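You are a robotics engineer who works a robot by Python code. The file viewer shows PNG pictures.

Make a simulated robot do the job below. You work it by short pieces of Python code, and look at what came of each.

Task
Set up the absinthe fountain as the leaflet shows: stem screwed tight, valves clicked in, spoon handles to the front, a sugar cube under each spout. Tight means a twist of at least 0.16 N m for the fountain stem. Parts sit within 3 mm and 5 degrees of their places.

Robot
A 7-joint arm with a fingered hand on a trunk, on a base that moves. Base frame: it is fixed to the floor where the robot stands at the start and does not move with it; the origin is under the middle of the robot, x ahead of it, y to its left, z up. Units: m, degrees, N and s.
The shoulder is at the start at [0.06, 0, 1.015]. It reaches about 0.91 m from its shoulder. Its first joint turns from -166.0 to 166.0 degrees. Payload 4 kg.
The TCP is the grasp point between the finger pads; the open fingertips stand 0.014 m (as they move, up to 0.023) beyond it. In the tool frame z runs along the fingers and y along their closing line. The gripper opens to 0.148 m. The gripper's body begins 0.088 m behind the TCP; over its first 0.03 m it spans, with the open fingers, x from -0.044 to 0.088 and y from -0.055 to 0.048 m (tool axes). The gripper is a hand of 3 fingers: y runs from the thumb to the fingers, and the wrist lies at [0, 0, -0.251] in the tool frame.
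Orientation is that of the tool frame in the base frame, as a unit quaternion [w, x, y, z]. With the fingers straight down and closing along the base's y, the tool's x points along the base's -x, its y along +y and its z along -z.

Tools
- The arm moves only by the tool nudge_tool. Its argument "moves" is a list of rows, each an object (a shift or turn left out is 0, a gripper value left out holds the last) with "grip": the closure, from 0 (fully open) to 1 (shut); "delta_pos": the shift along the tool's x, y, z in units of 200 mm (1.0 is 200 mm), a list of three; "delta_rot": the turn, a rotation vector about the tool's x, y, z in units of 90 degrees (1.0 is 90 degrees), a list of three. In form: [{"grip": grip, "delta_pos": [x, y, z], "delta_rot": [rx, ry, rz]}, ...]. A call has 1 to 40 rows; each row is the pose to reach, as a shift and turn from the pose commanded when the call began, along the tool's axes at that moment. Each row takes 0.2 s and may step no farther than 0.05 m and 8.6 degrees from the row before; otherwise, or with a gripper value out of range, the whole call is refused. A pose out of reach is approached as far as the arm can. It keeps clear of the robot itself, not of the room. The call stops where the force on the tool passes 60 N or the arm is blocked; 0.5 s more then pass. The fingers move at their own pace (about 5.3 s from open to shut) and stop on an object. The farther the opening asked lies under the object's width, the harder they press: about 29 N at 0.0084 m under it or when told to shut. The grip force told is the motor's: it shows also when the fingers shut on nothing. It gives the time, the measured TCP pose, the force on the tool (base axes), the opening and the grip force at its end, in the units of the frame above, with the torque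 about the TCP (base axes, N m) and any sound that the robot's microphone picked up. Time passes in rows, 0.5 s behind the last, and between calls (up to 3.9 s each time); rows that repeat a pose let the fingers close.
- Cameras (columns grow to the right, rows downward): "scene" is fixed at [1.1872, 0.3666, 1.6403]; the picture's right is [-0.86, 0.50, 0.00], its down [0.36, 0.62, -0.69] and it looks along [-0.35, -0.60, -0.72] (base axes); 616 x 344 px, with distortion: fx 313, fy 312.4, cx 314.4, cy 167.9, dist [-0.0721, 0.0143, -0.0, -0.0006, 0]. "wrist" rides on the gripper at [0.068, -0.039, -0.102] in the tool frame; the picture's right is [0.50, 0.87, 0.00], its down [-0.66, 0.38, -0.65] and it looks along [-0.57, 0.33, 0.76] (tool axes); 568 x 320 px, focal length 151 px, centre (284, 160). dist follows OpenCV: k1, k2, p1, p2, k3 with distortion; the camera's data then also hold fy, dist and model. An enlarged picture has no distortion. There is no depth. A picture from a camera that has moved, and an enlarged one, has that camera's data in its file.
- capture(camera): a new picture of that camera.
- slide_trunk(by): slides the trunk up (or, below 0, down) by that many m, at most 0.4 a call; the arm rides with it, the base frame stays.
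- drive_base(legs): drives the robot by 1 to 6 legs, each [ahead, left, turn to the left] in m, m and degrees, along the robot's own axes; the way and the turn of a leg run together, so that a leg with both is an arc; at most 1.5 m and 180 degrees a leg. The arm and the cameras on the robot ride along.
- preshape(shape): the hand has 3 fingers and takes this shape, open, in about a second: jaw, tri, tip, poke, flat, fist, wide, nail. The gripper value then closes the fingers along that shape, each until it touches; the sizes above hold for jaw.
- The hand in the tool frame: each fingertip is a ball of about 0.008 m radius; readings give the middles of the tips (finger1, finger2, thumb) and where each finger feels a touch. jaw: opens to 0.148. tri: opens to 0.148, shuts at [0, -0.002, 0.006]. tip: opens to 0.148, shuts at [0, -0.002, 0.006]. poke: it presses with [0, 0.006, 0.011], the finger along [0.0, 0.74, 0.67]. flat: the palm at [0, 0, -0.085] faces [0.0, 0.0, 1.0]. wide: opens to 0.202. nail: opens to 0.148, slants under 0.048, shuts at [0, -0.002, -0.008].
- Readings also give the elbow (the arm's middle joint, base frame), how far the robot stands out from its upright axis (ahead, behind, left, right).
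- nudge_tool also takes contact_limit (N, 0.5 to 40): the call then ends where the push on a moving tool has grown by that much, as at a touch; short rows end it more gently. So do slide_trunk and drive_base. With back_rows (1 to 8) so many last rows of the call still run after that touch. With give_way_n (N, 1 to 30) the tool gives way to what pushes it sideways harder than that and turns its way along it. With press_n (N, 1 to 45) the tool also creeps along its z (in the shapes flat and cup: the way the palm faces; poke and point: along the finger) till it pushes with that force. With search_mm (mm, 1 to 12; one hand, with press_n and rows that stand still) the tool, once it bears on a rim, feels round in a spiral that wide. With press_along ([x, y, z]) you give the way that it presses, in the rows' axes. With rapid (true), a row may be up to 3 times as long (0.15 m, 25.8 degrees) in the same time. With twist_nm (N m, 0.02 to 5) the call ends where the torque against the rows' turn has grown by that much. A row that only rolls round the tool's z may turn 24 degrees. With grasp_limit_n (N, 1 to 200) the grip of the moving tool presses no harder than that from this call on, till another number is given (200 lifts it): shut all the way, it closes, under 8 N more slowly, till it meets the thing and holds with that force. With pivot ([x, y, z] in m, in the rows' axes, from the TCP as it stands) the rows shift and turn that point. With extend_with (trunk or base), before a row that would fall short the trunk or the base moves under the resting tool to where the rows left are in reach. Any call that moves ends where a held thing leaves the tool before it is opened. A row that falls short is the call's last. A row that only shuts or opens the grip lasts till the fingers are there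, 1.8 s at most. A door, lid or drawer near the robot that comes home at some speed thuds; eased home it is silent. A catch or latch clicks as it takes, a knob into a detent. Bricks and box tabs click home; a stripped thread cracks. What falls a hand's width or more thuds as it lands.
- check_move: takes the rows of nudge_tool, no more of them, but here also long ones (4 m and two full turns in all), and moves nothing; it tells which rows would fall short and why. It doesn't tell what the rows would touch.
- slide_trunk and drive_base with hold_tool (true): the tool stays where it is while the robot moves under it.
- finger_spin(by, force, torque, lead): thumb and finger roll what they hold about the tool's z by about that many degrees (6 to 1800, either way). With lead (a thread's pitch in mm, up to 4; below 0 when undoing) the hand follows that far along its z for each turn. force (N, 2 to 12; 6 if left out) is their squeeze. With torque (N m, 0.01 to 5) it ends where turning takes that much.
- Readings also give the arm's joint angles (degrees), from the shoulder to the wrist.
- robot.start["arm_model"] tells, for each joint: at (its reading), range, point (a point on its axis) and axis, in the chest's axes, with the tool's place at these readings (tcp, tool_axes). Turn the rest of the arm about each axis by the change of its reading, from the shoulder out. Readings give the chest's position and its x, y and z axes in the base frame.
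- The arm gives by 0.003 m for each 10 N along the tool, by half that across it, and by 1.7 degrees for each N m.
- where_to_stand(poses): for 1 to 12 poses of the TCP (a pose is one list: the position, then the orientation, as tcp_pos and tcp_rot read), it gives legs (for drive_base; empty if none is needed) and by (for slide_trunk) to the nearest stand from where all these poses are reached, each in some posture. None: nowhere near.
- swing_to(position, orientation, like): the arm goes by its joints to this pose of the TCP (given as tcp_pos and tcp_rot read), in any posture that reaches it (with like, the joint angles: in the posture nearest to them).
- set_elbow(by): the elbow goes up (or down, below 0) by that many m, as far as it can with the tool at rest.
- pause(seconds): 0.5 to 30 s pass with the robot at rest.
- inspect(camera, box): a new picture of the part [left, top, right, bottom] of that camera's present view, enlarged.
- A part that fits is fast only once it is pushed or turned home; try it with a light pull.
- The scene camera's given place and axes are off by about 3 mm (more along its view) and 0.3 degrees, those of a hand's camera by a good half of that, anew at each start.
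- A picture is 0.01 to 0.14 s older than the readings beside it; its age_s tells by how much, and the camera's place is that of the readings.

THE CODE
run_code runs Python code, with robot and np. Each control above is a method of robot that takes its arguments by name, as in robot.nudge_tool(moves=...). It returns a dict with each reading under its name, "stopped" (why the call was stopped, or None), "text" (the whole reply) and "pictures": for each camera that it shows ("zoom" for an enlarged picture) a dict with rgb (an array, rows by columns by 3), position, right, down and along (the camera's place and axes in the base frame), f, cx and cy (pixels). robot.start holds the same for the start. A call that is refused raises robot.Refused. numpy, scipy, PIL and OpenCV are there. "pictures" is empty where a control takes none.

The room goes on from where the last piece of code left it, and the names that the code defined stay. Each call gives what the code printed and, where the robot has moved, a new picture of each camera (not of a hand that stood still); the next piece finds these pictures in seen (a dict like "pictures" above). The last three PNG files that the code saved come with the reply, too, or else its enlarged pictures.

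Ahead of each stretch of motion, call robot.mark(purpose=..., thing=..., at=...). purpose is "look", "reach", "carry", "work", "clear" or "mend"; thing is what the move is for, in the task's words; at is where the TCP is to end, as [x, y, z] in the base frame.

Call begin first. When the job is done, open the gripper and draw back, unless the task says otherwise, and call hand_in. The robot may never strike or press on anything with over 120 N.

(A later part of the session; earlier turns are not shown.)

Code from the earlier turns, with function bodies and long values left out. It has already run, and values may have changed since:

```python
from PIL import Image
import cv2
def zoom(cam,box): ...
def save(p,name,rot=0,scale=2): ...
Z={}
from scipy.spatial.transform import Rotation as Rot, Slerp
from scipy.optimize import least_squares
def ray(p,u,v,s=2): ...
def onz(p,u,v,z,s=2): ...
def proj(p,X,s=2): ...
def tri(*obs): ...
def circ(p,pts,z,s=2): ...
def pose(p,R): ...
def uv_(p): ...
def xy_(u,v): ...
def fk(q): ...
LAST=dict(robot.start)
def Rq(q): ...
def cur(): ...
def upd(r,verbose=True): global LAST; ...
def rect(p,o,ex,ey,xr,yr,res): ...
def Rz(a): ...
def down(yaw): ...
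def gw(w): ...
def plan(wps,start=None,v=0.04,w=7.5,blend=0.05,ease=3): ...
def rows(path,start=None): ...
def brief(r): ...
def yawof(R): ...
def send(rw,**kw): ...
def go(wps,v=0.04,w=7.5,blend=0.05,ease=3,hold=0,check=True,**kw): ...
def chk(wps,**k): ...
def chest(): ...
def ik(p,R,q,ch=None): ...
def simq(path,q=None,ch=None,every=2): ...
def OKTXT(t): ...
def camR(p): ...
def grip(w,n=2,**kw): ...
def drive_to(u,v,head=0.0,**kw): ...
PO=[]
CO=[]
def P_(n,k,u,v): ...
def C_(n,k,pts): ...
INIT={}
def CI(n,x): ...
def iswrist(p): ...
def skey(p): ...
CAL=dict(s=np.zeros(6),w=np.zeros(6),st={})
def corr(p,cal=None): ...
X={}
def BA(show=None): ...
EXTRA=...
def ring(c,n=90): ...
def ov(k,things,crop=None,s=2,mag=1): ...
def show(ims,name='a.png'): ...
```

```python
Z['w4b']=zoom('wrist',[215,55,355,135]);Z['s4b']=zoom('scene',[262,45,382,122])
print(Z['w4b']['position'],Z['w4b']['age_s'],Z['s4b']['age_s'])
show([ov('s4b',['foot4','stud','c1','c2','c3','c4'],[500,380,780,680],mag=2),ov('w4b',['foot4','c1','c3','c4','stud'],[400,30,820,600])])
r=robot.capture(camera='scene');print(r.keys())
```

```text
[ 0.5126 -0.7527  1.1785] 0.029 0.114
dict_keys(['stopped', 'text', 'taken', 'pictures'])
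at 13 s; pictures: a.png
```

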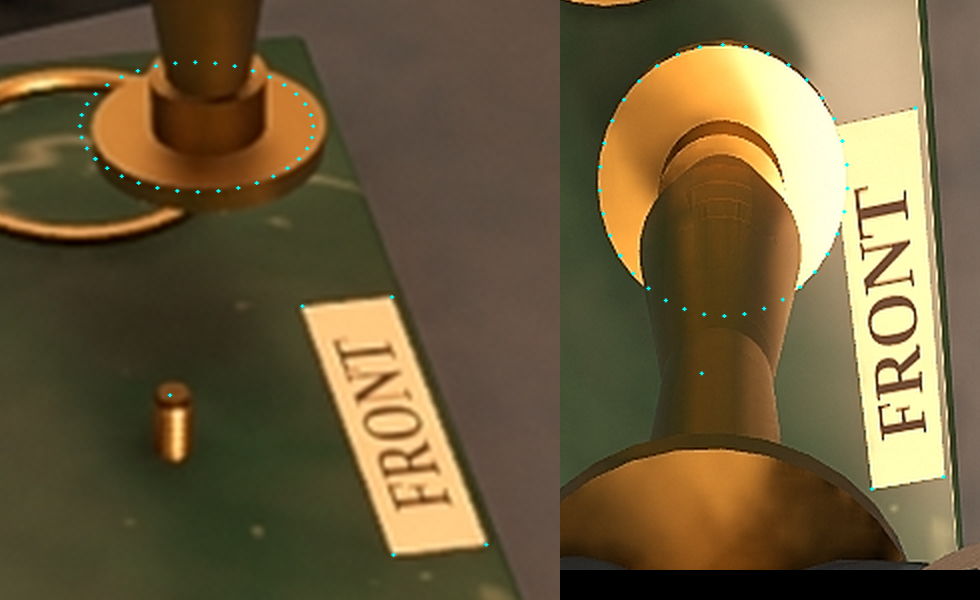

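```python
CO[:]=[c for c in CO if c[0]!='foot4'];EXTRA.pop(2)
PO[:]=[('stud','w0a',394,461) if o[:2]==('stud','w0a') else o for o in PO]
BA(['stud','c1','foot0'])
STUD=X['stud'].copy()
r=go([(np.r_[STUD[:2],1.058],down(60),None)],v=0.012,w=5,hold=2)
S5=dict(LAST)
Z['w5']=zoom('wrist',[215,45,355,125]);Z['s5']=zoom('scene',[270,75,373,133])
save(Z['w5'],'a.png');show([ov('s5',['stud'],[480,250,800,560],mag=3)],'b.png')
```

```text
scene [ 0.75   -0.9468 -6.7254  0.1894 -2.2306 -1.1535] wrist [-0.0271 -0.3436  0.7075 -1.5422  1.4002 -1.6874]
stud [ 0.5878 -0.6339  0.8154] sd mm [1.4 1.6 1.9]
c1 [ 0.5027 -0.6622  0.7991] sd mm [1.4 1.6 1.9]
foot0 [ 0.3872 -0.4208  0.7854  0.0301] sd mm [1.3 1.4 1.9 0.1]
{'time_s': 15.3, 'tcp_pos': [0.5881, -0.633, 1.0603], 'force': [-0.4, -0.6, -5.6], 'torque': [0.0, -0.02, -0.02], 'grip_width': 0.0132, 'grip_force': 19.9, 'joint angles': [-91.8, -59.5, -99.2, 84.1, -58.6, 85.0, -157.9]} STOP: None
  z axis [ 0.0027 -0.0007 -1.    ] yaw 59.75 chest z 1.1528
   mean force: [0.0, 0.4, -5.82]
   fingertips: [[0.0109, 0.0058, 0.005], [-0.0097, 0.0062, 0.0049], [0.001, -0.0141, 0.0048]]
   touch: [[0.0082, 0.0029, 0.0055], [-0.0062, 0.0028, 0.0052], [0.0004, -0.0084, 0.0048]]
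   joints allow a turn about the tool's z of: [350.0, -20.0]
at 15 s; pictures: scene, wrist, a.png, b.png
```

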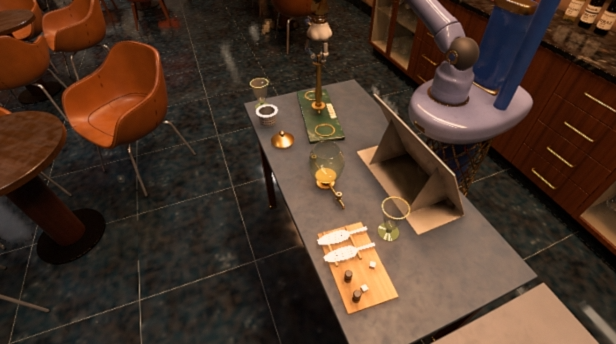

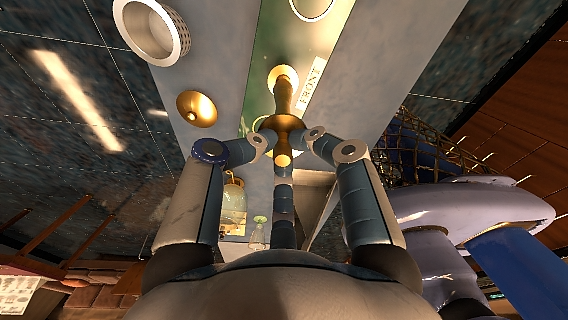

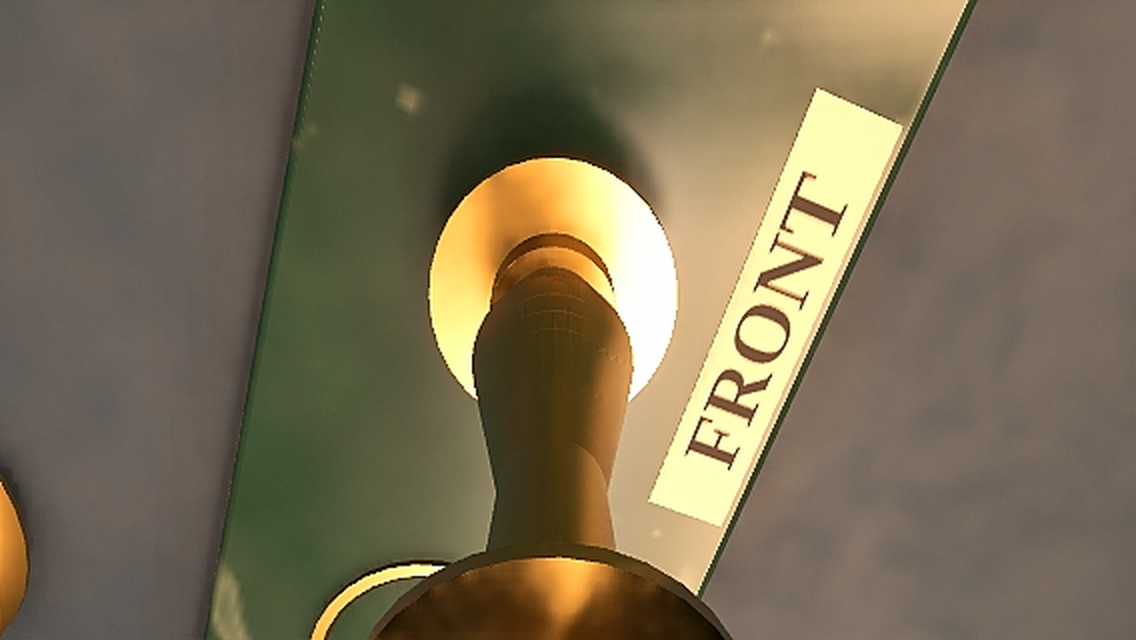

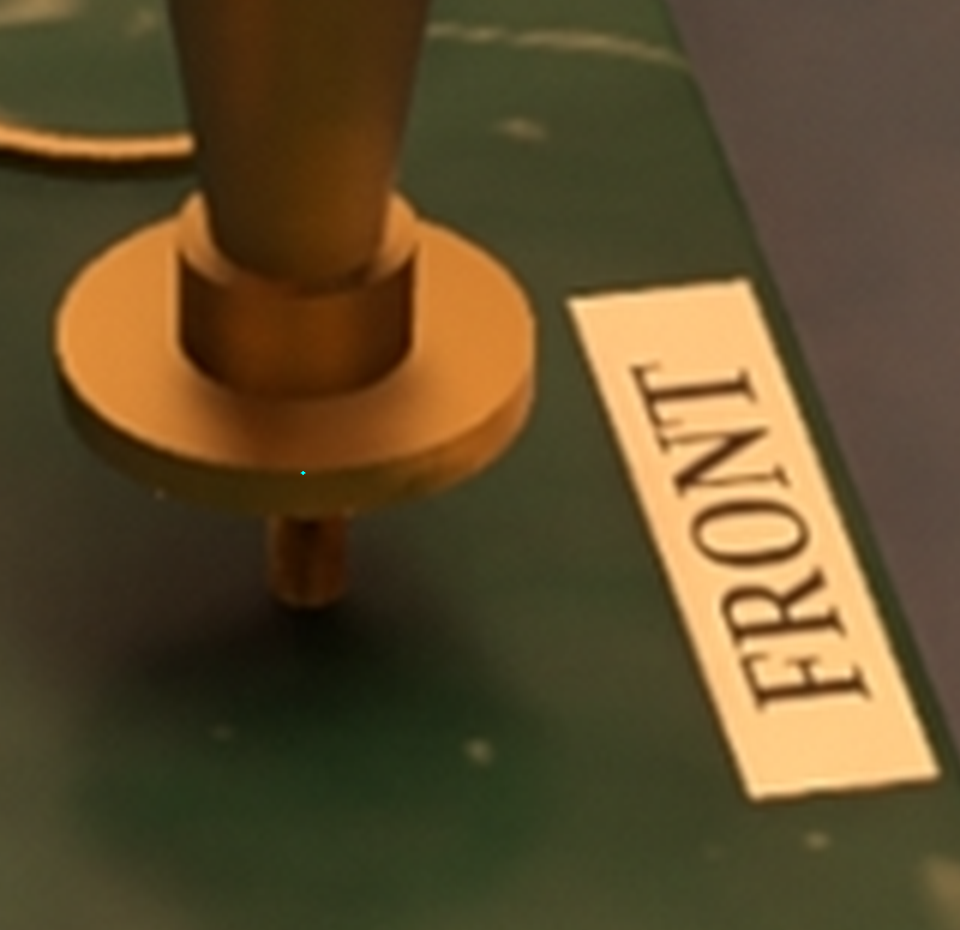

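```python
for n,u,v in [('c1',902,126),('c2',818,87),('c3',647,500),('c4',720,527)]: P_(n,'w5',u,v)
CI('foot5',[.588,-.633,.84,.03]);C_('foot5','w5',[(428,290),(678,295),(554,158),(462,385),(642,385)])
C_('foot5','s5',[(480+55/3,250+335/3),(480+537/3,250+335/3),(480+297/3,250+470/3)])
Z['w5b']=zoom('wrist',[95,0,260,135])
Z['w5u']=zoom('wrist',[190,160,300,255])
BA(['stud','foot5','c1','c2','c3','c4'])
save(Z['w5b'],'a.png')
```

```text
scene [ 0.3177 -1.5028 -5.3248  0.588  -1.5042 -0.5517] wrist [ 0.1693 -0.9041 -0.05   -1.6604  1.2956 -1.7073]
stud [ 0.5867 -0.6343  0.8158] sd mm [1.2 1.4 1.9]
foot5 [ 0.5894 -0.632   0.8399  0.0301] sd mm [1.2 1.4 1.9 0.1]
c1 [ 0.5016 -0.6625  0.7995] sd mm [1.2 1.4 1.9]
c2 [ 0.5242 -0.6706  0.7996] sd mm [1.2 1.4 1.9]
c3 [ 0.5613 -0.5666  0.7995] sd mm [1.1 1.3 1.9]
c4 [ 0.5387 -0.5584  0.7995] sd mm [1.1 1.3 1.9]
at 15 s; pictures: a.png
```

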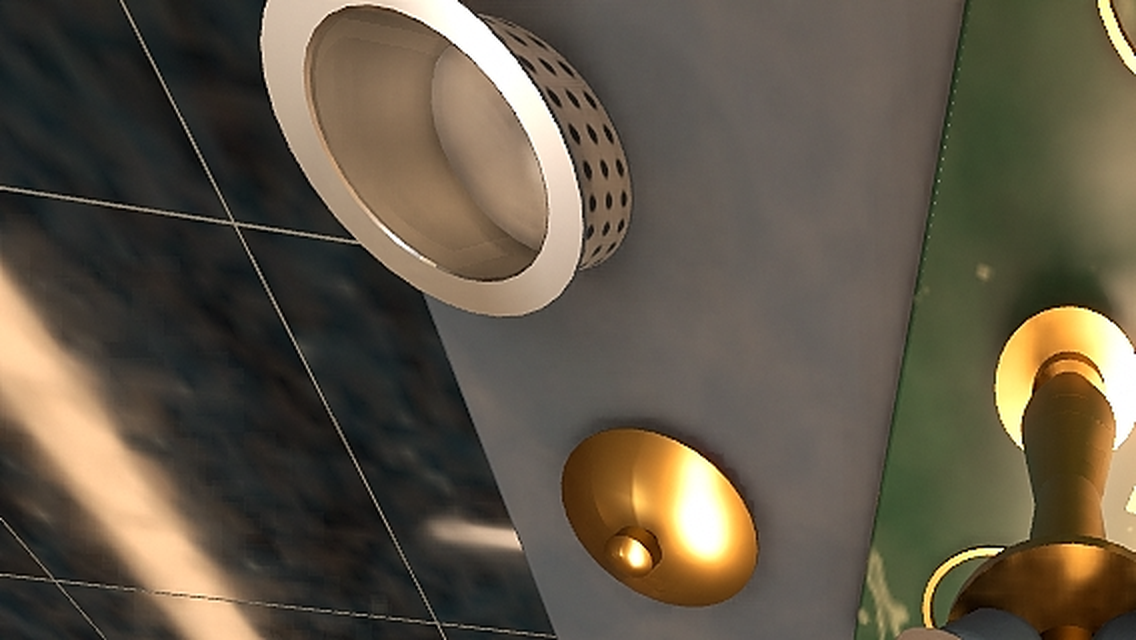

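```python
p,R=cur();d=np.r_[X['stud'][:2]-X['foot5'][:2],0]
r=go([(p+d+[0,0,-0.010],R,None),(p+d+[0,0,-0.036],R,None)],v=0.003,blend=0.003,ease=1,contact_limit=3.5)
print(p[2]-r['tcp_pos'][2])
Z['w6']=zoom('wrist',[215,45,355,125]);Z['s6']=zoom('scene',[270,75,373,133])
show([ov('s6',['stud'],[480,250,800,560],mag=2),ov('w6',['stud'],[380,60,940,620])],'b.png')
```

```text
{'time_s': 17.3, 'tcp_pos': [0.5853, -0.6362, 1.0422], 'force': [0.3, 0.2, -4.3], 'torque': [0.03, 0.0, 0.01], 'grip_width': 0.0136, 'grip_force': 19.7, 'joint angles': [-91.1, -60.8, -100.0, 85.4, -59.8, 83.4, -158.1]} STOP: stopped in row 8: the force on the tool changed by as much as was asked; the commanded pose now lies on the row's line, as far along as the tool got
  z axis [ 0.0017  0.001  -1.    ] yaw 60.16 chest z 1.1527
   fingertips: [[0.0109, 0.0058, 0.005], [-0.0097, 0.0062, 0.0049], [0.001, -0.0141, 0.0048]]
   touch: [[0.0076, 0.0025, 0.005], [-0.006, 0.0028, 0.0051], [0.0012, -0.0095, 0.0056]]
   joints allow a turn about the tool's z of: [350.0, -20.0]
   stopped in row 8: the force on the tool changed by as much as was asked; the commanded pose now lies on the row's line, as far along as the tool got
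0.018100000000000005
at 17 s; pictures: scene, wrist, b.png
```

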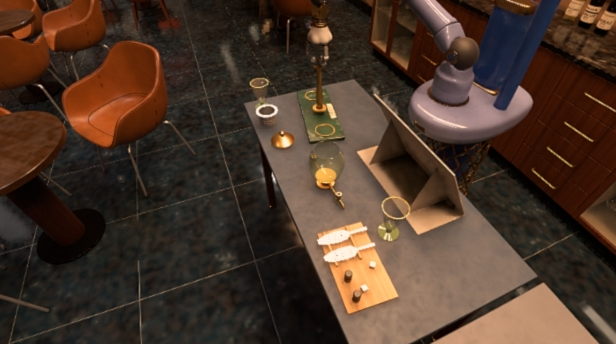

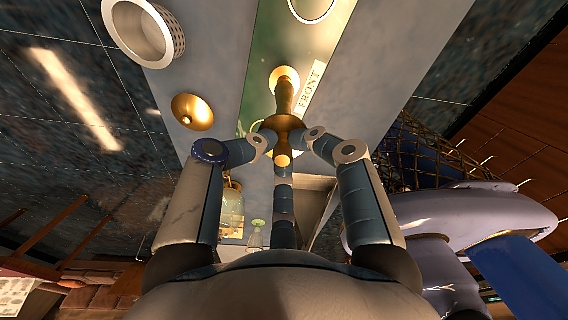

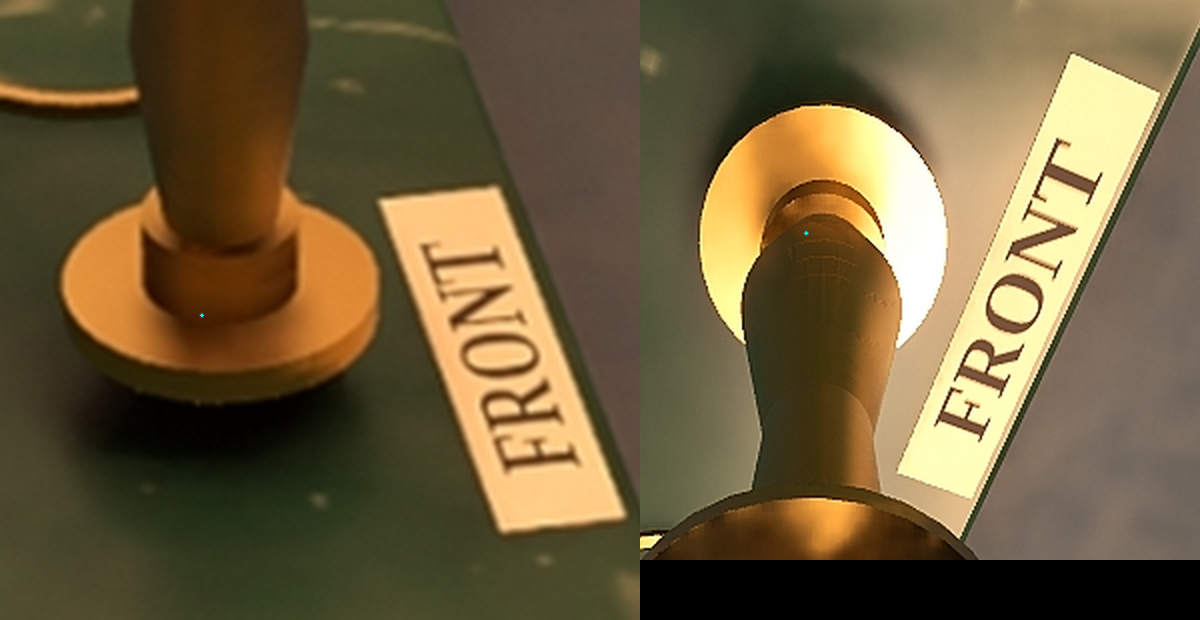

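```python
from scipy.ndimage import map_coordinates,gaussian_filter
def edgepts(k,c,angs,win=5,sign=0,sig=0.8):
    """edge points near circle c (x,y,z,r) in picture k; returns 2x pixel coords"""
    p=Z[k];cam=corr(p);im=gaussian_filter(p['rgb'].astype(float),(sig,sig,0));out=[]
    for a in np.radians(angs):
        d=np.array([np.cos(a),np.sin(a),0]);Q=np.array(c[:3])+c[3]*d
        q=proj(cam,Q,1);t=proj(cam,Q+1e-4*np.array([-d[1],d[0],0]),1)-q;t/=np.linalg.norm(t);n=np.array([t[1],-t[0]])
        if n@(proj(cam,Q+1e-4*d,1)-q)<0:n=-n
        s=np.arange(-win,win+.01,0.2);pts=q+s[:,None]*n
        if pts.min()<1 or pts[:,0].max()>im.shape[1]-1 or pts[:,1].max()>im.shape[0]-1: continue
        pr=np.array([map_coordinates(im[...,ch],[pts[:,1]-.5,pts[:,0]-.5],order=2) for ch in range(3)]);g=np.gradient(pr,axis=1)
        m=np.linalg.norm(g,axis=0) if sign==0 else sign*g.sum(0)
        out.append(tuple(pts[np.argmax(m)]*2))
    return out
def fitc(k,pts,z,r=None):
    cam=corr(Z[k]);Pp=np.array([onz(cam,u,v,z)[:2] for u,v in pts])
    f=(lambda q:np.linalg.norm(Pp-q[:2],axis=1)-(q[2] if r is None else r))
    s=least_squares(f,[*Pp.mean(0),0.02],loss='cauchy',f_scale=2e-4,x_scale=1e-3)
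    return np.r_[s.x[:2],z,s.x[2] if r is None else r],s.fun
def auto(k,c,angs,win=6,sign=0,fixr=False,tol=4e-4):
    c=np.array(c,float)
    for w_ in (win,3):
        pts=edgepts(k,c,angs,w_,sign);cam=corr(Z[k]);Pp=np.array([onz(cam,u,v,c[2])[:2] for u,v in pts])
        s=least_squares(lambda q:np.linalg.norm(Pp-q[:2],axis=1)-(c[3] if fixr else q[2]),c[[0,1,3]],loss='cauchy',f_scale=3e-4,x_scale=1e-3)
        c=np.r_[s.x[:2],c[2],c[3] if fixr else s.x[2]]
    good=[p for p,e in zip(pts,s.fun) if abs(e)<tol]
    return c,good
def corner(k,u,v,w=4):
    g=cv2.cvtColor(Z[k]['rgb'],cv2.COLOR_RGB2GRAY).astype(np.float32)
    c=cv2.cornerSubPix(g,np.array([[[u/2-.5,v/2-.5]]],np.float32),(w,w),(-1,-1),(3,30,.01))[0,0];return (c+.5)*2
for n,u,v in [('c1',1160-640+380,93+60),('c2',1073-640+380,53+60),('c3',897-640+380,472+60),('c4',972-640+380,499+60)]: P_(n,'w6',u,v)
CI('foot6',[.584,-.636,.822,.03]);C_('foot6','w6',[(699-260,240+60),(947-260,240+60),(824-260,105+60),(722-260,315+60),(922-260,318+60)])
C_('foot6','s6',[(480+60/2,250+287/2),(480+381/2,250+283/2),(480+220/2,250+377/2)])
BA(['stud','foot5','foot6'])
for k,pts in dict(w3=[(475,152),(644,152),(560,62)],w4=[(439,210),(687,210),(563,74),(470,302),(655,302)],w5=[(428,290),(678,295),(554,158),(462,385),(642,385)],w6=CO[-2][2]).items():
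    p=Z[k];cam=dict(p,position=np.array([0.068,-0.039,-0.102]),right=np.array([.5,.866,0]),down=np.array([-.655,.378,-.654]),along=np.array([-.5665,.3273,.7563]))
    Pp=np.array([onz(cam,u,v,0.22)[:2] for u,v in pts]);s=least_squares(lambda q:np.linalg.norm(Pp-q,axis=1)-0.0301,[0,0]);print(k,s.x*1000)
print(cur()[0],corr(Z['w6'])['position']-cur()[1].apply([0.0688,-0.0382,-0.102]))
```

```text
scene [ 0.3677 -1.6375 -4.8182  0.7911 -1.3792 -0.4492] wrist [ 0.2548 -1.0828 -0.3125 -1.5525  1.1576 -1.6527]
stud [ 0.5863 -0.6345  0.816 ] sd mm [1.1 1.3 1.9]
foot5 [ 0.589  -0.6322  0.84    0.0301] sd mm [1.1 1.3 1.9 0.1]
foot6 [ 0.5831 -0.6334  0.8228  0.0302] sd mm [1.1 1.3 1.9 0.1]
w3 [ 0.6237 -1.2815]
w4 [0.1772 1.0502]
w5 [-1.4388 -0.9215]
w6 [-1.3213  1.972 ]
[ 0.5853 -0.6362  1.0422] [ 0.5848 -0.6364  1.0427]
at 17 s; pictures: none, as the robot has not moved
```

```python
TC=dict(position=np.array([0.068,-0.039,-0.102]),right=np.array([.5,.866,0]),down=np.array([-.655,.378,-.654]),along=np.array([-.5665,.3273,.7563]))
def footnow(tag):
    Z['w'+tag]=zoom('wrist',[215,45,355,125]);Z['s'+tag]=zoom('scene',[270,75,373,133])
    p,R=cur();y=yawof(R);c=np.r_[p[:2],p[2]-0.2197,0.0301]
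    cw,gw_=auto('w'+tag,c,np.arange(-115,116,8)+y+210,win=10,sign=-1,fixr=True)
    cs,gs=auto('s'+tag,c,np.r_[np.arange(-50,-20,4),np.arange(140,170,4)],win=8,sign=-1,fixr=True)
    cam=dict(Z['w'+tag],**TC);Pp=np.array([onz(cam,u,v,0.22)[:2] for u,v in gw_]);s=least_squares(lambda q:np.linalg.norm(Pp-q,axis=1)-0.0301,[0,0])
    print('foot in tool',s.x*1000,len(gw_),'wrist: foot-stud',(cw[:2]-X['stud'][:2])*1000,'scene lateral',(cs[:2]-X['stud'][:2])@[-.865,.5]*1000,'wrist lateral',(cw[:2]-X['stud'][:2])@[-.865,.5]*1000)
    return cw
p,R=cur()
r=go([(p+[0.0012,0.0024,0.003],R,None)],v=0.001,hold=10)
c=footnow('7');show([ov('s7',['stud',c],[480,250,800,560],mag=1),ov('w7',['stud',c,'c1','c2','c3','c4'],[380,60,940,620])],'b.png')
```

```text
{'time_s': 21.2, 'tcp_pos': [0.5868, -0.6352, 1.0433], 'force': [0.8, -0.7, -5.3], 'torque': [-0.02, -0.04, -0.01], 'grip_width': 0.0137, 'grip_force': 20.0, 'joint angles': [-91.2, -60.5, -99.8, 85.5, -59.6, 83.6, -157.9]} STOP: None
  z axis [ 0.0017  0.001  -1.    ] yaw 60.26 chest z 1.1528
   mean force: [0.12, 0.11, -5.84]
   fingertips: [[0.0109, 0.0058, 0.005], [-0.0097, 0.0062, 0.0049], [0.001, -0.0141, 0.0048]]
   touch: [[0.0074, 0.0027, 0.0055], [-0.0062, 0.0036, 0.0055], [0.0003, -0.0094, 0.0046]]
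   joints allow a turn about the tool's z of: [350.0, -20.0]
foot in tool [-0.3096 -0.6762] 26 wrist: foot-stud [-2.1748  0.1019] scene lateral 1.1764572081123057 wrist lateral 1.9321537491783443
at 21 s; pictures: scene, wrist, b.png
```

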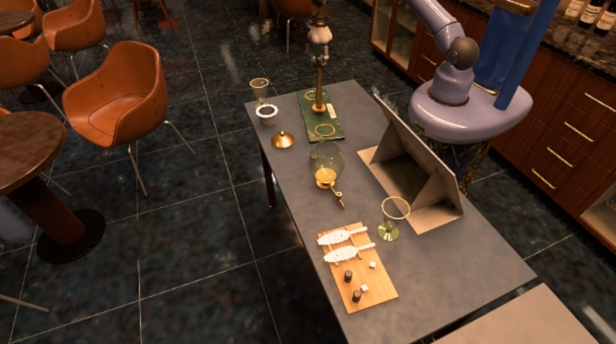

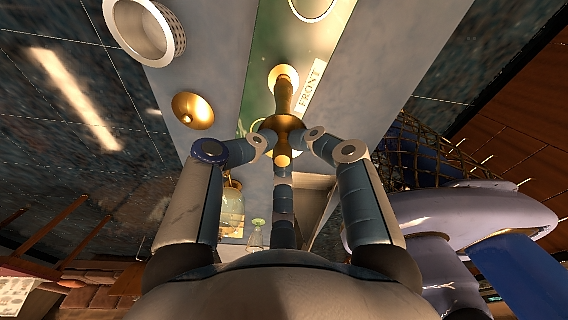

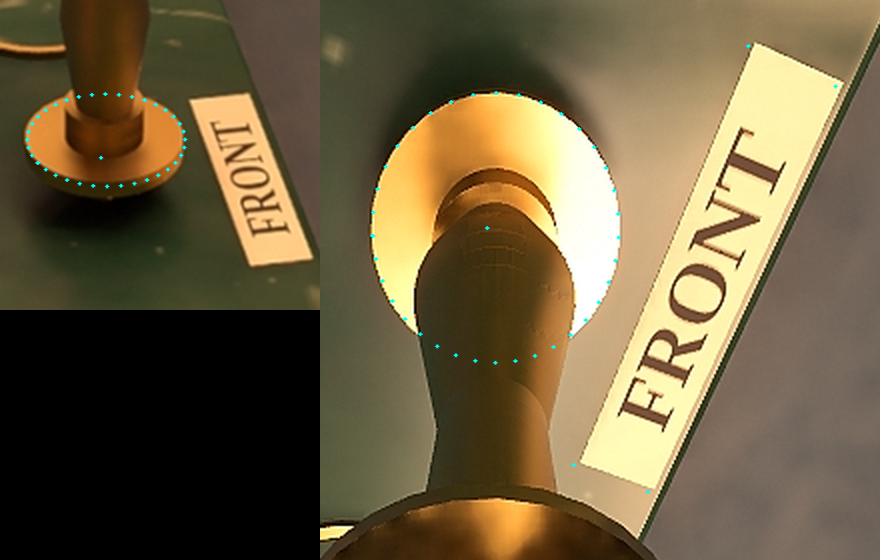

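```python
p,R=cur()
r=go([(p+[0.0003,-0.0003,-0.02],R,None)],v=0.002,ease=1,contact_limit=6)
c=footnow('8');show([ov('s8',['stud',c],[480,250,800,560],mag=1),ov('w8',['stud',c,'c1','c2','c3','c4'],[380,60,940,620])],'b.png')
```

```text
{'time_s': 24.0, 'tcp_pos': [0.5855, -0.6332, 1.0306], 'force': [-1.0, 2.4, -4.8], 'torque': [0.05, 0.05, 0.02], 'grip_width': 0.0135, 'grip_force': 20.8, 'joint angles': [-91.4, -61.5, -100.7, 86.5, -60.5, 82.2, -157.2]} STOP: stopped in row 11: the force on the tool changed by as much as was asked; the commanded pose now lies on the row's line, as far along as the tool got
  z axis [ 0.0017  0.001  -1.    ] yaw 60.26 chest z 1.1527
   fingertips: [[0.0116, 0.0072, 0.0053], [-0.0107, 0.0062, 0.0048], [0.001, -0.0141, 0.0048]]
   touch: [[0.0061, 0.0024, 0.0058], [-0.0054, 0.0024, 0.0053], [0.0003, -0.0093, 0.0051]]
   joints allow a turn about the tool's z of: [350.0, -20.0]
   stopped in row 11: the force on the tool changed by as much as was asked; the commanded pose now lies on the row's line, as far along as the tool got
foot in tool [ 0.9169 -0.7916] 29 wrist: foot-stud [-0.6766 -0.6655] scene lateral 0.640766107819078 wrist lateral 0.2524933135017299
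at 24 s; pictures: scene, wrist, b.png
```

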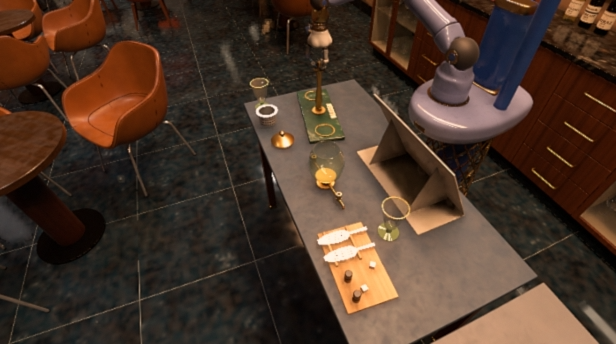

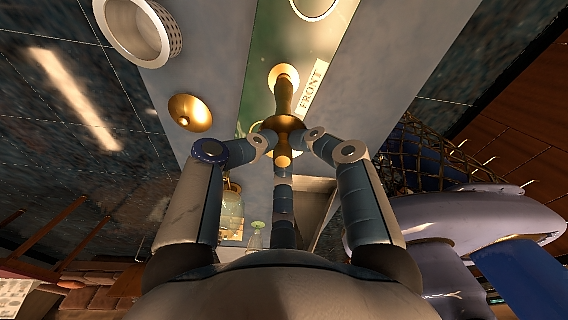

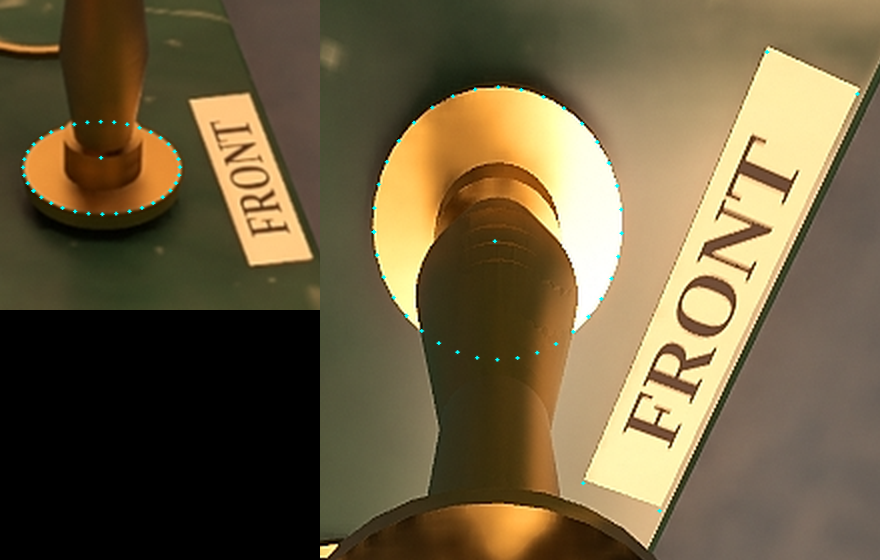

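```python
robot.mark(purpose='work',thing='fountain stem',at=[0.586,-0.634,1.025])
def roll(total,step,g,dz=0.0,**kw):
    n=int(np.ceil(abs(total)/step))+1;sp=np.ones(n);sp[0]=sp[-1]=0.5;s=np.cumsum(sp)/sp.sum()
    return send([dict(grip=g,delta_pos=[0,0,float(dz*k/0.2)],delta_rot=[0,0,float(total*k/90)]) for k in s],**kw)
r=roll(320,18,1.0,press_n=2,twist_nm=0.2)
c=footnow('9');show([ov('s9',['stud',c],[480,250,800,560],mag=2),ov('w9',['stud',c,'c1','c2','c3','c4'],[380,60,940,620])],'b.png')
```

```text
{'time_s': 28.3, 'tcp_pos': [0.5866, -0.6345, 1.0295], 'force': [-3.8, 1.6, -3.3], 'torque': [0.02, 0.03, 0.07], 'grip_width': 0.0136, 'grip_force': 20.1, 'joint angles': [-112.7, -37.6, -147.9, 86.4, -21.3, 62.2, 139.6]} STOP: None
  z axis [ 0.0013  0.0015 -1.    ] yaw 99.57 chest z 1.1524
   fingertips: [[0.0098, 0.0062, 0.005], [-0.0107, 0.0062, 0.0048], [-0.0001, -0.0129, 0.0048]]
   touch: [[0.0065, 0.0026, 0.0055], [-0.0065, 0.0032, 0.0052], [-0.0015, -0.0081, 0.0053]]
   joints allow a turn about the tool's z of: [30.0, -340.0]
foot in tool [-0.0875 -0.0743] 29 wrist: foot-stud [-0.3359  0.568 ] scene lateral 0.6021008544266115 wrist lateral 0.57450059896069
at 28 s; pictures: scene, wrist, b.png
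```

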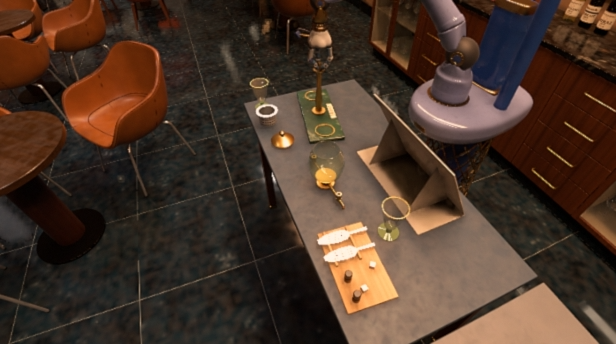

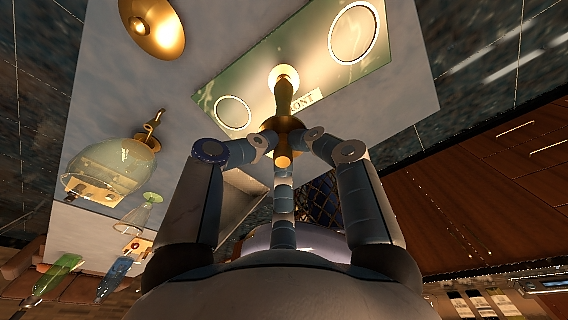

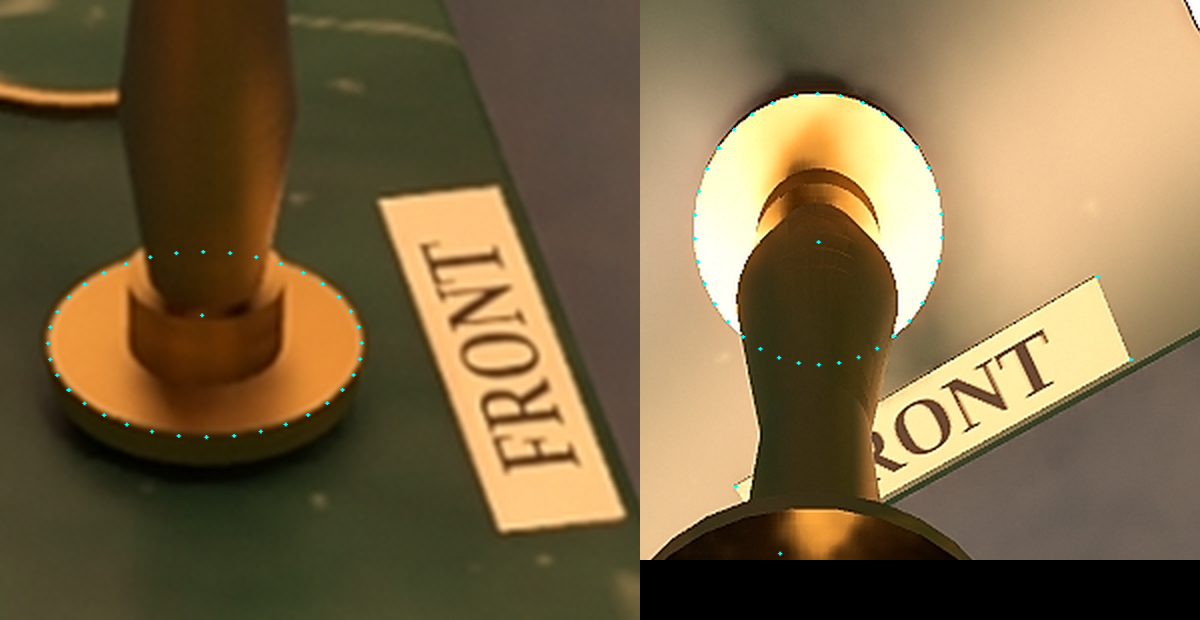

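```python
Z['w9u']=zoom('wrist',[45,100,190,215]);Z['w9p']=zoom('wrist',[185,0,400,145])
def footz(k):
    c=np.r_[0.586,-0.634,cur()[0][2]-0.2197,0.0301]
    pts=edgepts(k,c,np.arange(20,101,5),5,-1);cam=corr(Z[k])
    s=least_squares(lambda z:[np.linalg.norm(onz(cam,u,v,z[0])[:2]-c[:2])-c[3] for u,v in pts],[c[2]],loss='cauchy',f_scale=3e-4);return s.x[0]
print('foot z',footz('s8'),footz('s9'))
def regrip(back,limit=25):
    n=int(np.ceil(back/24))+1;sp=np.ones(n);sp[0]=sp[-1]=0.5;s=np.cumsum(sp)/sp.sum()
    go_=gw(0.030)
    rw=[dict(grip=go_)]+[dict(grip=go_,delta_rot=[0,0,float(-back*k/90)]) for k in s]+[dict(grip=1.0,delta_rot=[0,0,-back/90])]
    return send(rw,grasp_limit_n=limit)
r=regrip(300)
r=roll(290,18,1.0,dz=0.0012,twist_nm=0.2)
Z['s10']=zoom('scene',[270,75,373,133]);print('foot z',footz('s10'))
show([ov('s10',[],[480,250,800,560],mag=1)],'b.png')
```

```text
foot z 0.8117474416556267 0.8105367743212288
{'time_s': 35.1, 'tcp_pos': [0.5869, -0.6359, 1.0282], 'force': [0.3, -0.1, 3.5], 'torque': [-0.01, -0.06, -0.04], 'grip_width': 0.0131, 'grip_force': 24.9, 'joint angles': [-90.6, -69.1, -92.5, 86.2, -68.9, 88.9, -134.1]} STOP: None
  z axis [ 0.0031  0.0033 -1.    ] yaw 40.13 chest z 1.1529
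   fingertips: [[0.012, 0.0066, 0.0052], [-0.0126, 0.0061, 0.0055], [-0.0001, -0.0117, 0.0056]]
   touch: [[0.0072, 0.0037, 0.0053], [-0.0075, 0.004, 0.0066], [0.0001, -0.0084, 0.006]]
   joints allow a turn about the tool's z of: [330.0, -40.0]
{'time_s': 39.1, 'tcp_pos': [0.5877, -0.6344, 1.0276], 'force': [-1.0, -0.6, 1.2], 'torque': [0.01, 0.01, 0.01], 'grip_width': 0.013, 'grip_force': 25.1, 'joint angles': [-102.0, -44.1, -129.3, 86.4, -35.7, 66.7, 139.1]} STOP: None
  z axis [ 0.0023  0.0033 -1.    ] yaw 109.79 chest z 1.1527
   fingertips: [[0.0109, 0.0061, 0.0053], [-0.0113, 0.0072, 0.0055], [0.0001, -0.0114, 0.005]]
   touch: [[0.0065, 0.004, 0.0045], [-0.0068, 0.0045, 0.0049], [-0.0002, -0.0076, 0.0048]]
   joints allow a turn about the tool's z of: [40.0, -330.0]
foot z 0.8091417852008741
at 39 s; pictures: scene, wrist, b.png
```

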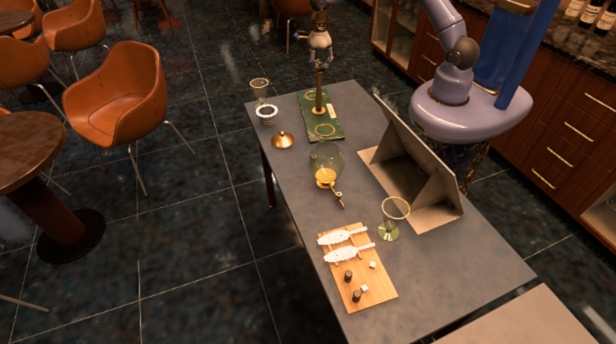

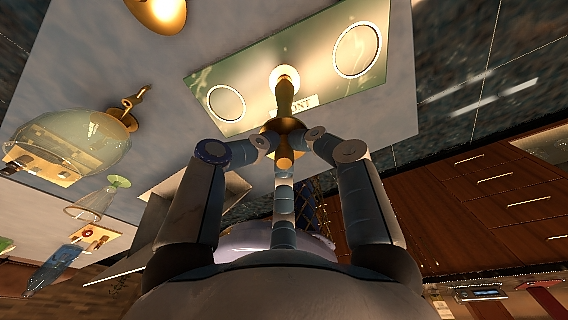

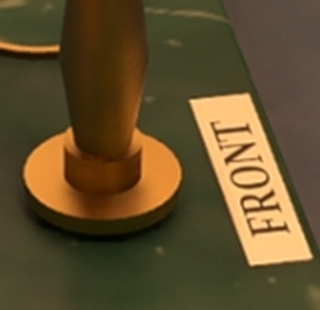

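```python
Z['w10u']=zoom('wrist',[0,75,170,200]);Z['w10p']=zoom('wrist',[175,0,400,145])
r=regrip(305,15)
r=roll(305,18,1.0,dz=0.0013,twist_nm=0.15)
Z['s11']=zoom('scene',[270,75,373,133]);print('foot z',footz('s11'))
show([ov('s11',[np.r_[0.586,-0.634,0.799,0.0301]],[480,330,700,520],mag=3)],'b.png')
```

```text
{'time_s': 43.7, 'tcp_pos': [0.5867, -0.6353, 1.0292], 'force': [-0.2, 0.8, 2.4], 'torque': [0.01, 0.07, -0.02], 'grip_width': 0.0316, 'grip_force': 15.0, 'joint angles': [-90.5, -69.3, -92.1, 86.5, -69.2, 89.0, -148.9]} STOP: None
  z axis [ 0.0054 -0.0017 -1.    ] yaw 55.28 chest z 1.1523
   fingertips: [[0.0205, 0.0142, 0.0058], [-0.0221, 0.0129, 0.0064], [-0.0005, -0.0219, 0.0065]]
   touch: [[0.0195, 0.014, 0.0144], [-0.0195, 0.013, 0.0156], [-0.0023, -0.0227, 0.0135]]
   joints allow a turn about the tool's z of: [340.0, -20.0]
{'time_s': 47.7, 'tcp_pos': [0.5874, -0.6344, 1.0271], 'force': [-0.5, 1.7, 6.1], 'torque': [0.02, 0.01, 0.05], 'grip_width': 0.0311, 'grip_force': 15.1, 'joint angles': [-100.6, -45.2, -126.8, 86.5, -37.8, 67.4, 140.7]} STOP: None
  z axis [ 0.0056  0.001  -1.    ] yaw 109.63 chest z 1.1515
   fingertips: [[0.0214, 0.0132, 0.0057], [-0.0208, 0.0129, 0.0063], [-0.0005, -0.0219, 0.0065]]
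   touch: [[0.0193, 0.0126, 0.0157], [-0.0199, 0.0133, 0.0151], [0.001, -0.0229, 0.0154]]
   joints allow a turn about the tool's z of: [40.0, -330.0]
foot z 0.808981407188249
at 48 s; pictures: scene, wrist, b.png
```

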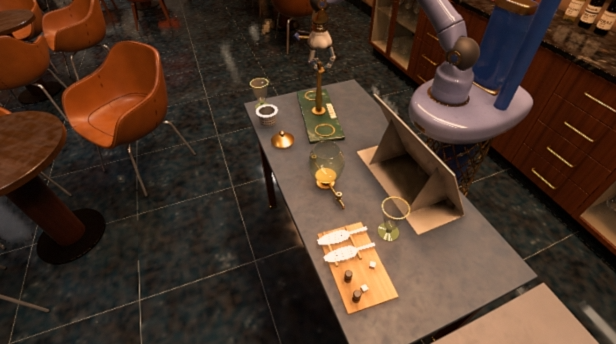

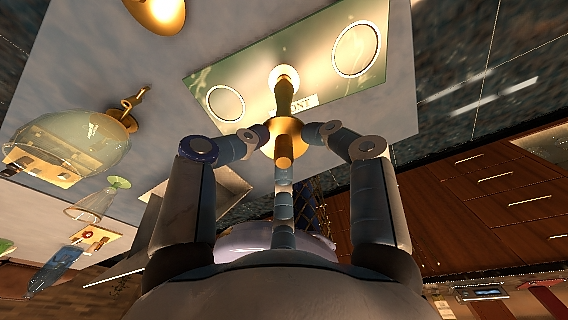

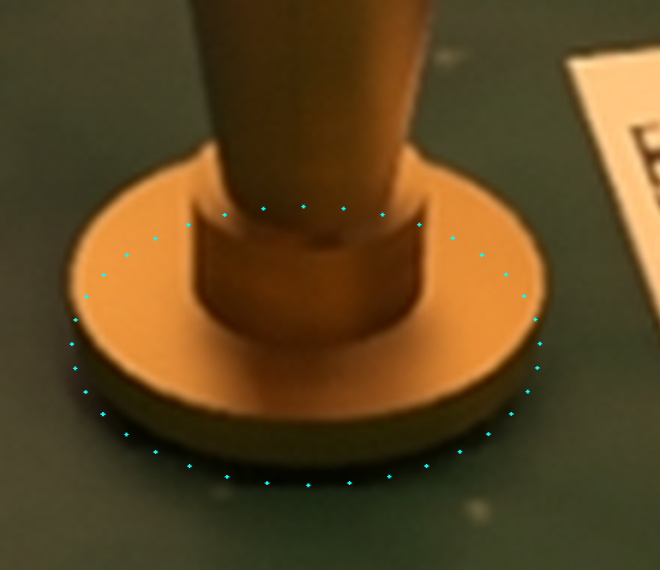

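```python
def regrip(back,limit=25,up=0.0):
    n=int(np.ceil(back/24))+1;sp=np.ones(n);sp[0]=sp[-1]=0.5;s=np.cumsum(sp)/sp.sum()
    go_=gw(0.030);d=[0,0,-up/0.2]
    rw=[dict(grip=go_,delta_pos=d)]*(3 if up else 1)+[dict(grip=go_,delta_pos=d,delta_rot=[0,0,float(-back*k/90)]) for k in s]+[dict(grip=1.0,delta_pos=d,delta_rot=[0,0,-back/90])]
    return send(rw,grasp_limit_n=limit)
r=regrip(305,15,up=0.006)
if r['grip_width']<0.018:
    r=roll(305,18,1.0,dz=0.0013,twist_nm=0.15)
Z['s11']=zoom('scene',[270,75,373,133]);print('foot z',footz('s11'))
show([ov('s11',[np.r_[0.586,-0.634,0.799,0.0301]],[480,330,700,520],mag=2)],'b.png')
```

```text
{'time_s': 53.5, 'tcp_pos': [0.5861, -0.6347, 1.0312], 'force': [-1.8, 1.5, 0.6], 'torque': [0.04, -0.04, 0.0], 'grip_width': 0.0113, 'grip_force': 9.9, 'joint angles': [-90.5, -70.3, -90.7, 86.2, -70.2, 90.4, -148.3]} STOP: None
  z axis [ 0.0035  0.0018 -1.    ] yaw 54.87 chest z 1.1519
   fingertips: [[0.0118, 0.0073, 0.0048], [-0.0124, 0.0073, 0.005], [-0.0004, -0.0135, 0.005]]
   touch: [[0.0071, 0.0036, 0.0053], [-0.0075, 0.0033, 0.0056], [0.0001, -0.0072, 0.0046]]
   joints allow a turn about the tool's z of: [340.0, -20.0]
{'time_s': 57.6, 'tcp_pos': [0.5875, -0.6356, 1.0293], 'force': [-0.1, 0.1, -1.4], 'torque': [-0.01, 0.03, 0.04], 'grip_width': 0.0105, 'grip_force': 10.2, 'joint angles': [-101.2, -44.7, -127.8, 86.0, -36.7, 67.7, 139.5]} STOP: None
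  z axis [ 0.0007  0.0044 -1.    ] yaw 110.04 chest z 1.1523
   fingertips: [[0.011, 0.0076, 0.0058], [-0.0117, 0.0057, 0.0061], [-0.0004, -0.0135, 0.005]]
   touch: [[0.006, 0.004, 0.0057], [-0.0071, 0.0033, 0.0059], [-0.0002, -0.0058, 0.0051]]
   joints allow a turn about the tool's z of: [40.0, -330.0]
foot z 0.8077229565299128
at 58 s; pictures: scene, wrist, b.png
```

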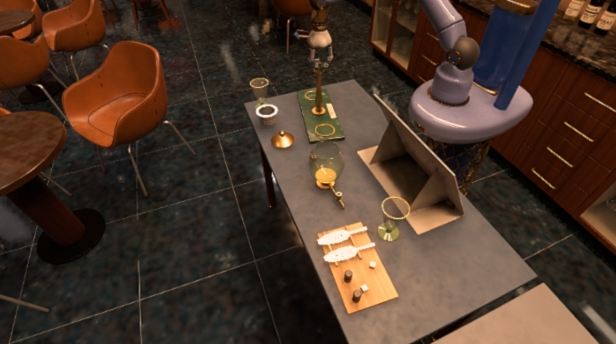

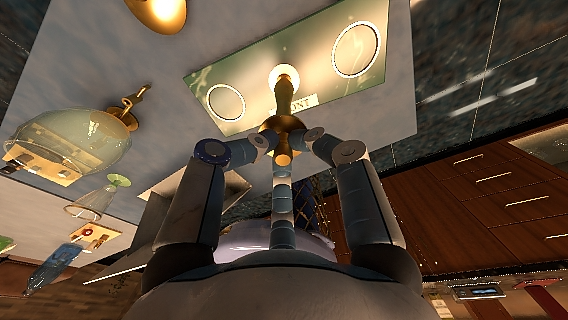

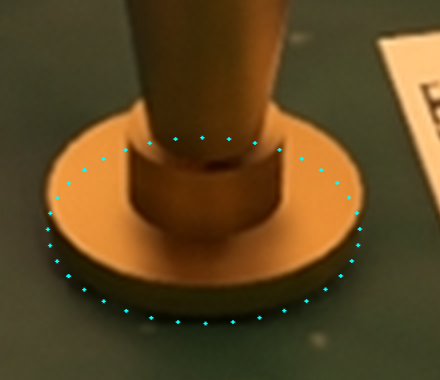

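```python
r=regrip(305,18)
if r['grip_width']<0.018:
    r=roll(305,14,1.0,dz=0.0013,twist_nm=0.15)
Z['s11']=zoom('scene',[270,75,373,133]);print('foot z',footz('s11'))
show([ov('s11',[np.r_[0.586,-0.634,0.799,0.0301]],[480,330,700,520],mag=2)],'b.png')
```

```text
{'time_s': 63.3, 'tcp_pos': [0.5878, -0.6355, 1.0298], 'force': [1.1, -0.2, -0.4], 'torque': [-0.01, -0.06, -0.02], 'grip_width': 0.011, 'grip_force': 12.3, 'joint angles': [-90.8, -69.4, -91.8, 85.9, -69.1, 89.7, -148.8]} STOP: None
  z axis [-0.0009  0.0018 -1.    ] yaw 55.03 chest z 1.1514
   fingertips: [[0.0121, 0.007, 0.0052], [-0.0105, 0.0065, 0.0058], [0.0, -0.0128, 0.0053]]
   touch: [[0.0083, 0.0035, 0.0056], [-0.0072, 0.005, 0.0059], [-0.0012, -0.0074, 0.0052]]
   joints allow a turn about the tool's z of: [340.0, -20.0]
{'time_s': 68.4, 'tcp_pos': [0.5869, -0.6337, 1.0287], 'force': [0.3, 1.8, 1.2], 'torque': [0.07, 0.05, 0.02], 'grip_width': 0.0113, 'grip_force': 13.2, 'joint angles': [-100.2, -45.2, -126.0, 86.5, -38.2, 67.8, 140.6]} STOP: None
  z axis [ 0.0061 -0.0018 -1.    ] yaw 109.95 chest z 1.1514
   fingertips: [[0.01, 0.0071, 0.0053], [-0.0121, 0.0062, 0.006], [0.0, -0.0139, 0.0051]]
   touch: [[0.0074, 0.0041, 0.005], [-0.0067, 0.0036, 0.007], [0.0004, -0.0068, 0.0052]]
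   joints allow a turn about the tool's z of: [40.0, -330.0]
foot z 0.8064574776565707
at 68 s; pictures: scene, wrist, b.png
```

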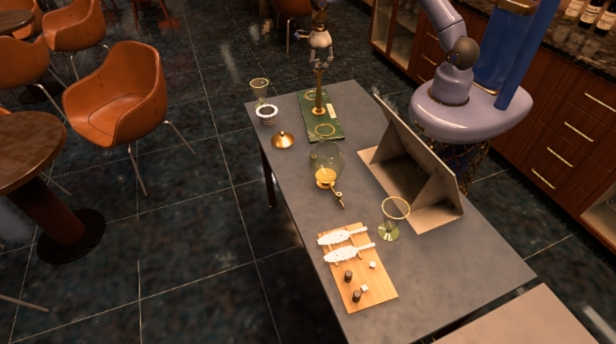

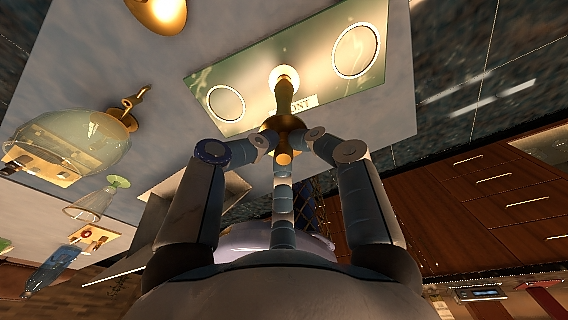

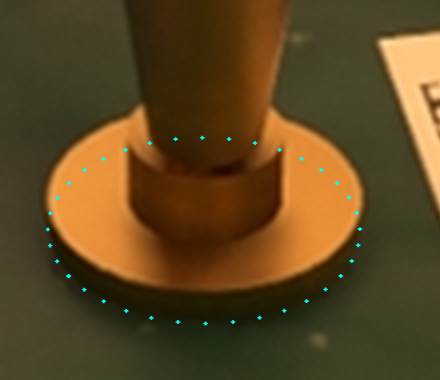

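```python
r=regrip(280,26)
if r['grip_width']<0.018:
    r=roll(280,7.5,1.0,dz=0.0011,twist_nm=0.18)
Z['s11']=zoom('scene',[270,75,373,133]);print('foot z',footz('s11'))
show([ov('s11',[np.r_[0.586,-0.634,0.799,0.0301],'c1','c2','c3','c4'],[480,330,800,530],mag=2)],'b.png')
```

```text
{'time_s': 73.9, 'tcp_pos': [0.5891, -0.6353, 1.0285], 'force': [1.4, -1.5, 0.0], 'torque': [0.0, -0.05, 0.03], 'grip_width': 0.0127, 'grip_force': 26.0, 'joint angles': [-90.7, -69.0, -92.6, 86.1, -68.9, 89.0, -123.8]} STOP: None
  z axis [ 0.0005 -0.0019 -1.    ] yaw 29.91 chest z 1.1519
   fingertips: [[0.0121, 0.006, 0.0058], [-0.0106, 0.006, 0.0051], [0.0001, -0.011, 0.0052]]
   touch: [[0.0067, 0.0055, 0.0046], [-0.0066, 0.0046, 0.0048], [-0.0001, -0.0069, 0.005]]
   joints allow a turn about the tool's z of: [320.0, -50.0]
{'time_s': 80.0, 'tcp_pos': [0.5859, -0.6345, 1.0275], 'force': [-3.1, 0.7, -0.5], 'torque': [-0.04, 0.06, 0.15], 'grip_width': 0.0129, 'grip_force': 26.1, 'joint angles': [-96.9, -49.2, -118.9, 86.7, -44.6, 70.9, 50.2]} STOP: stopped in row 27: the torque grew by the amount asked; the commanded pose is now the measured one
  z axis [ 0.0024 -0.0015 -1.    ] yaw -155.65 chest z 1.1526
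   fingertips: [[0.0119, 0.0052, 0.0048], [-0.0103, 0.0077, 0.005], [0.0002, -0.0108, 0.0044]]
   touch: [[0.0079, 0.0033, 0.005], [-0.006, 0.0048, 0.0052], [0.0, -0.0065, 0.0054]]
   joints allow a turn about the tool's z of: [130.0, -230.0]
   stopped in row 27: the torque grew by the amount asked; the commanded pose is now the measured one
foot z 0.8058066911713714
at 80 s; pictures: scene, wrist, b.png
```

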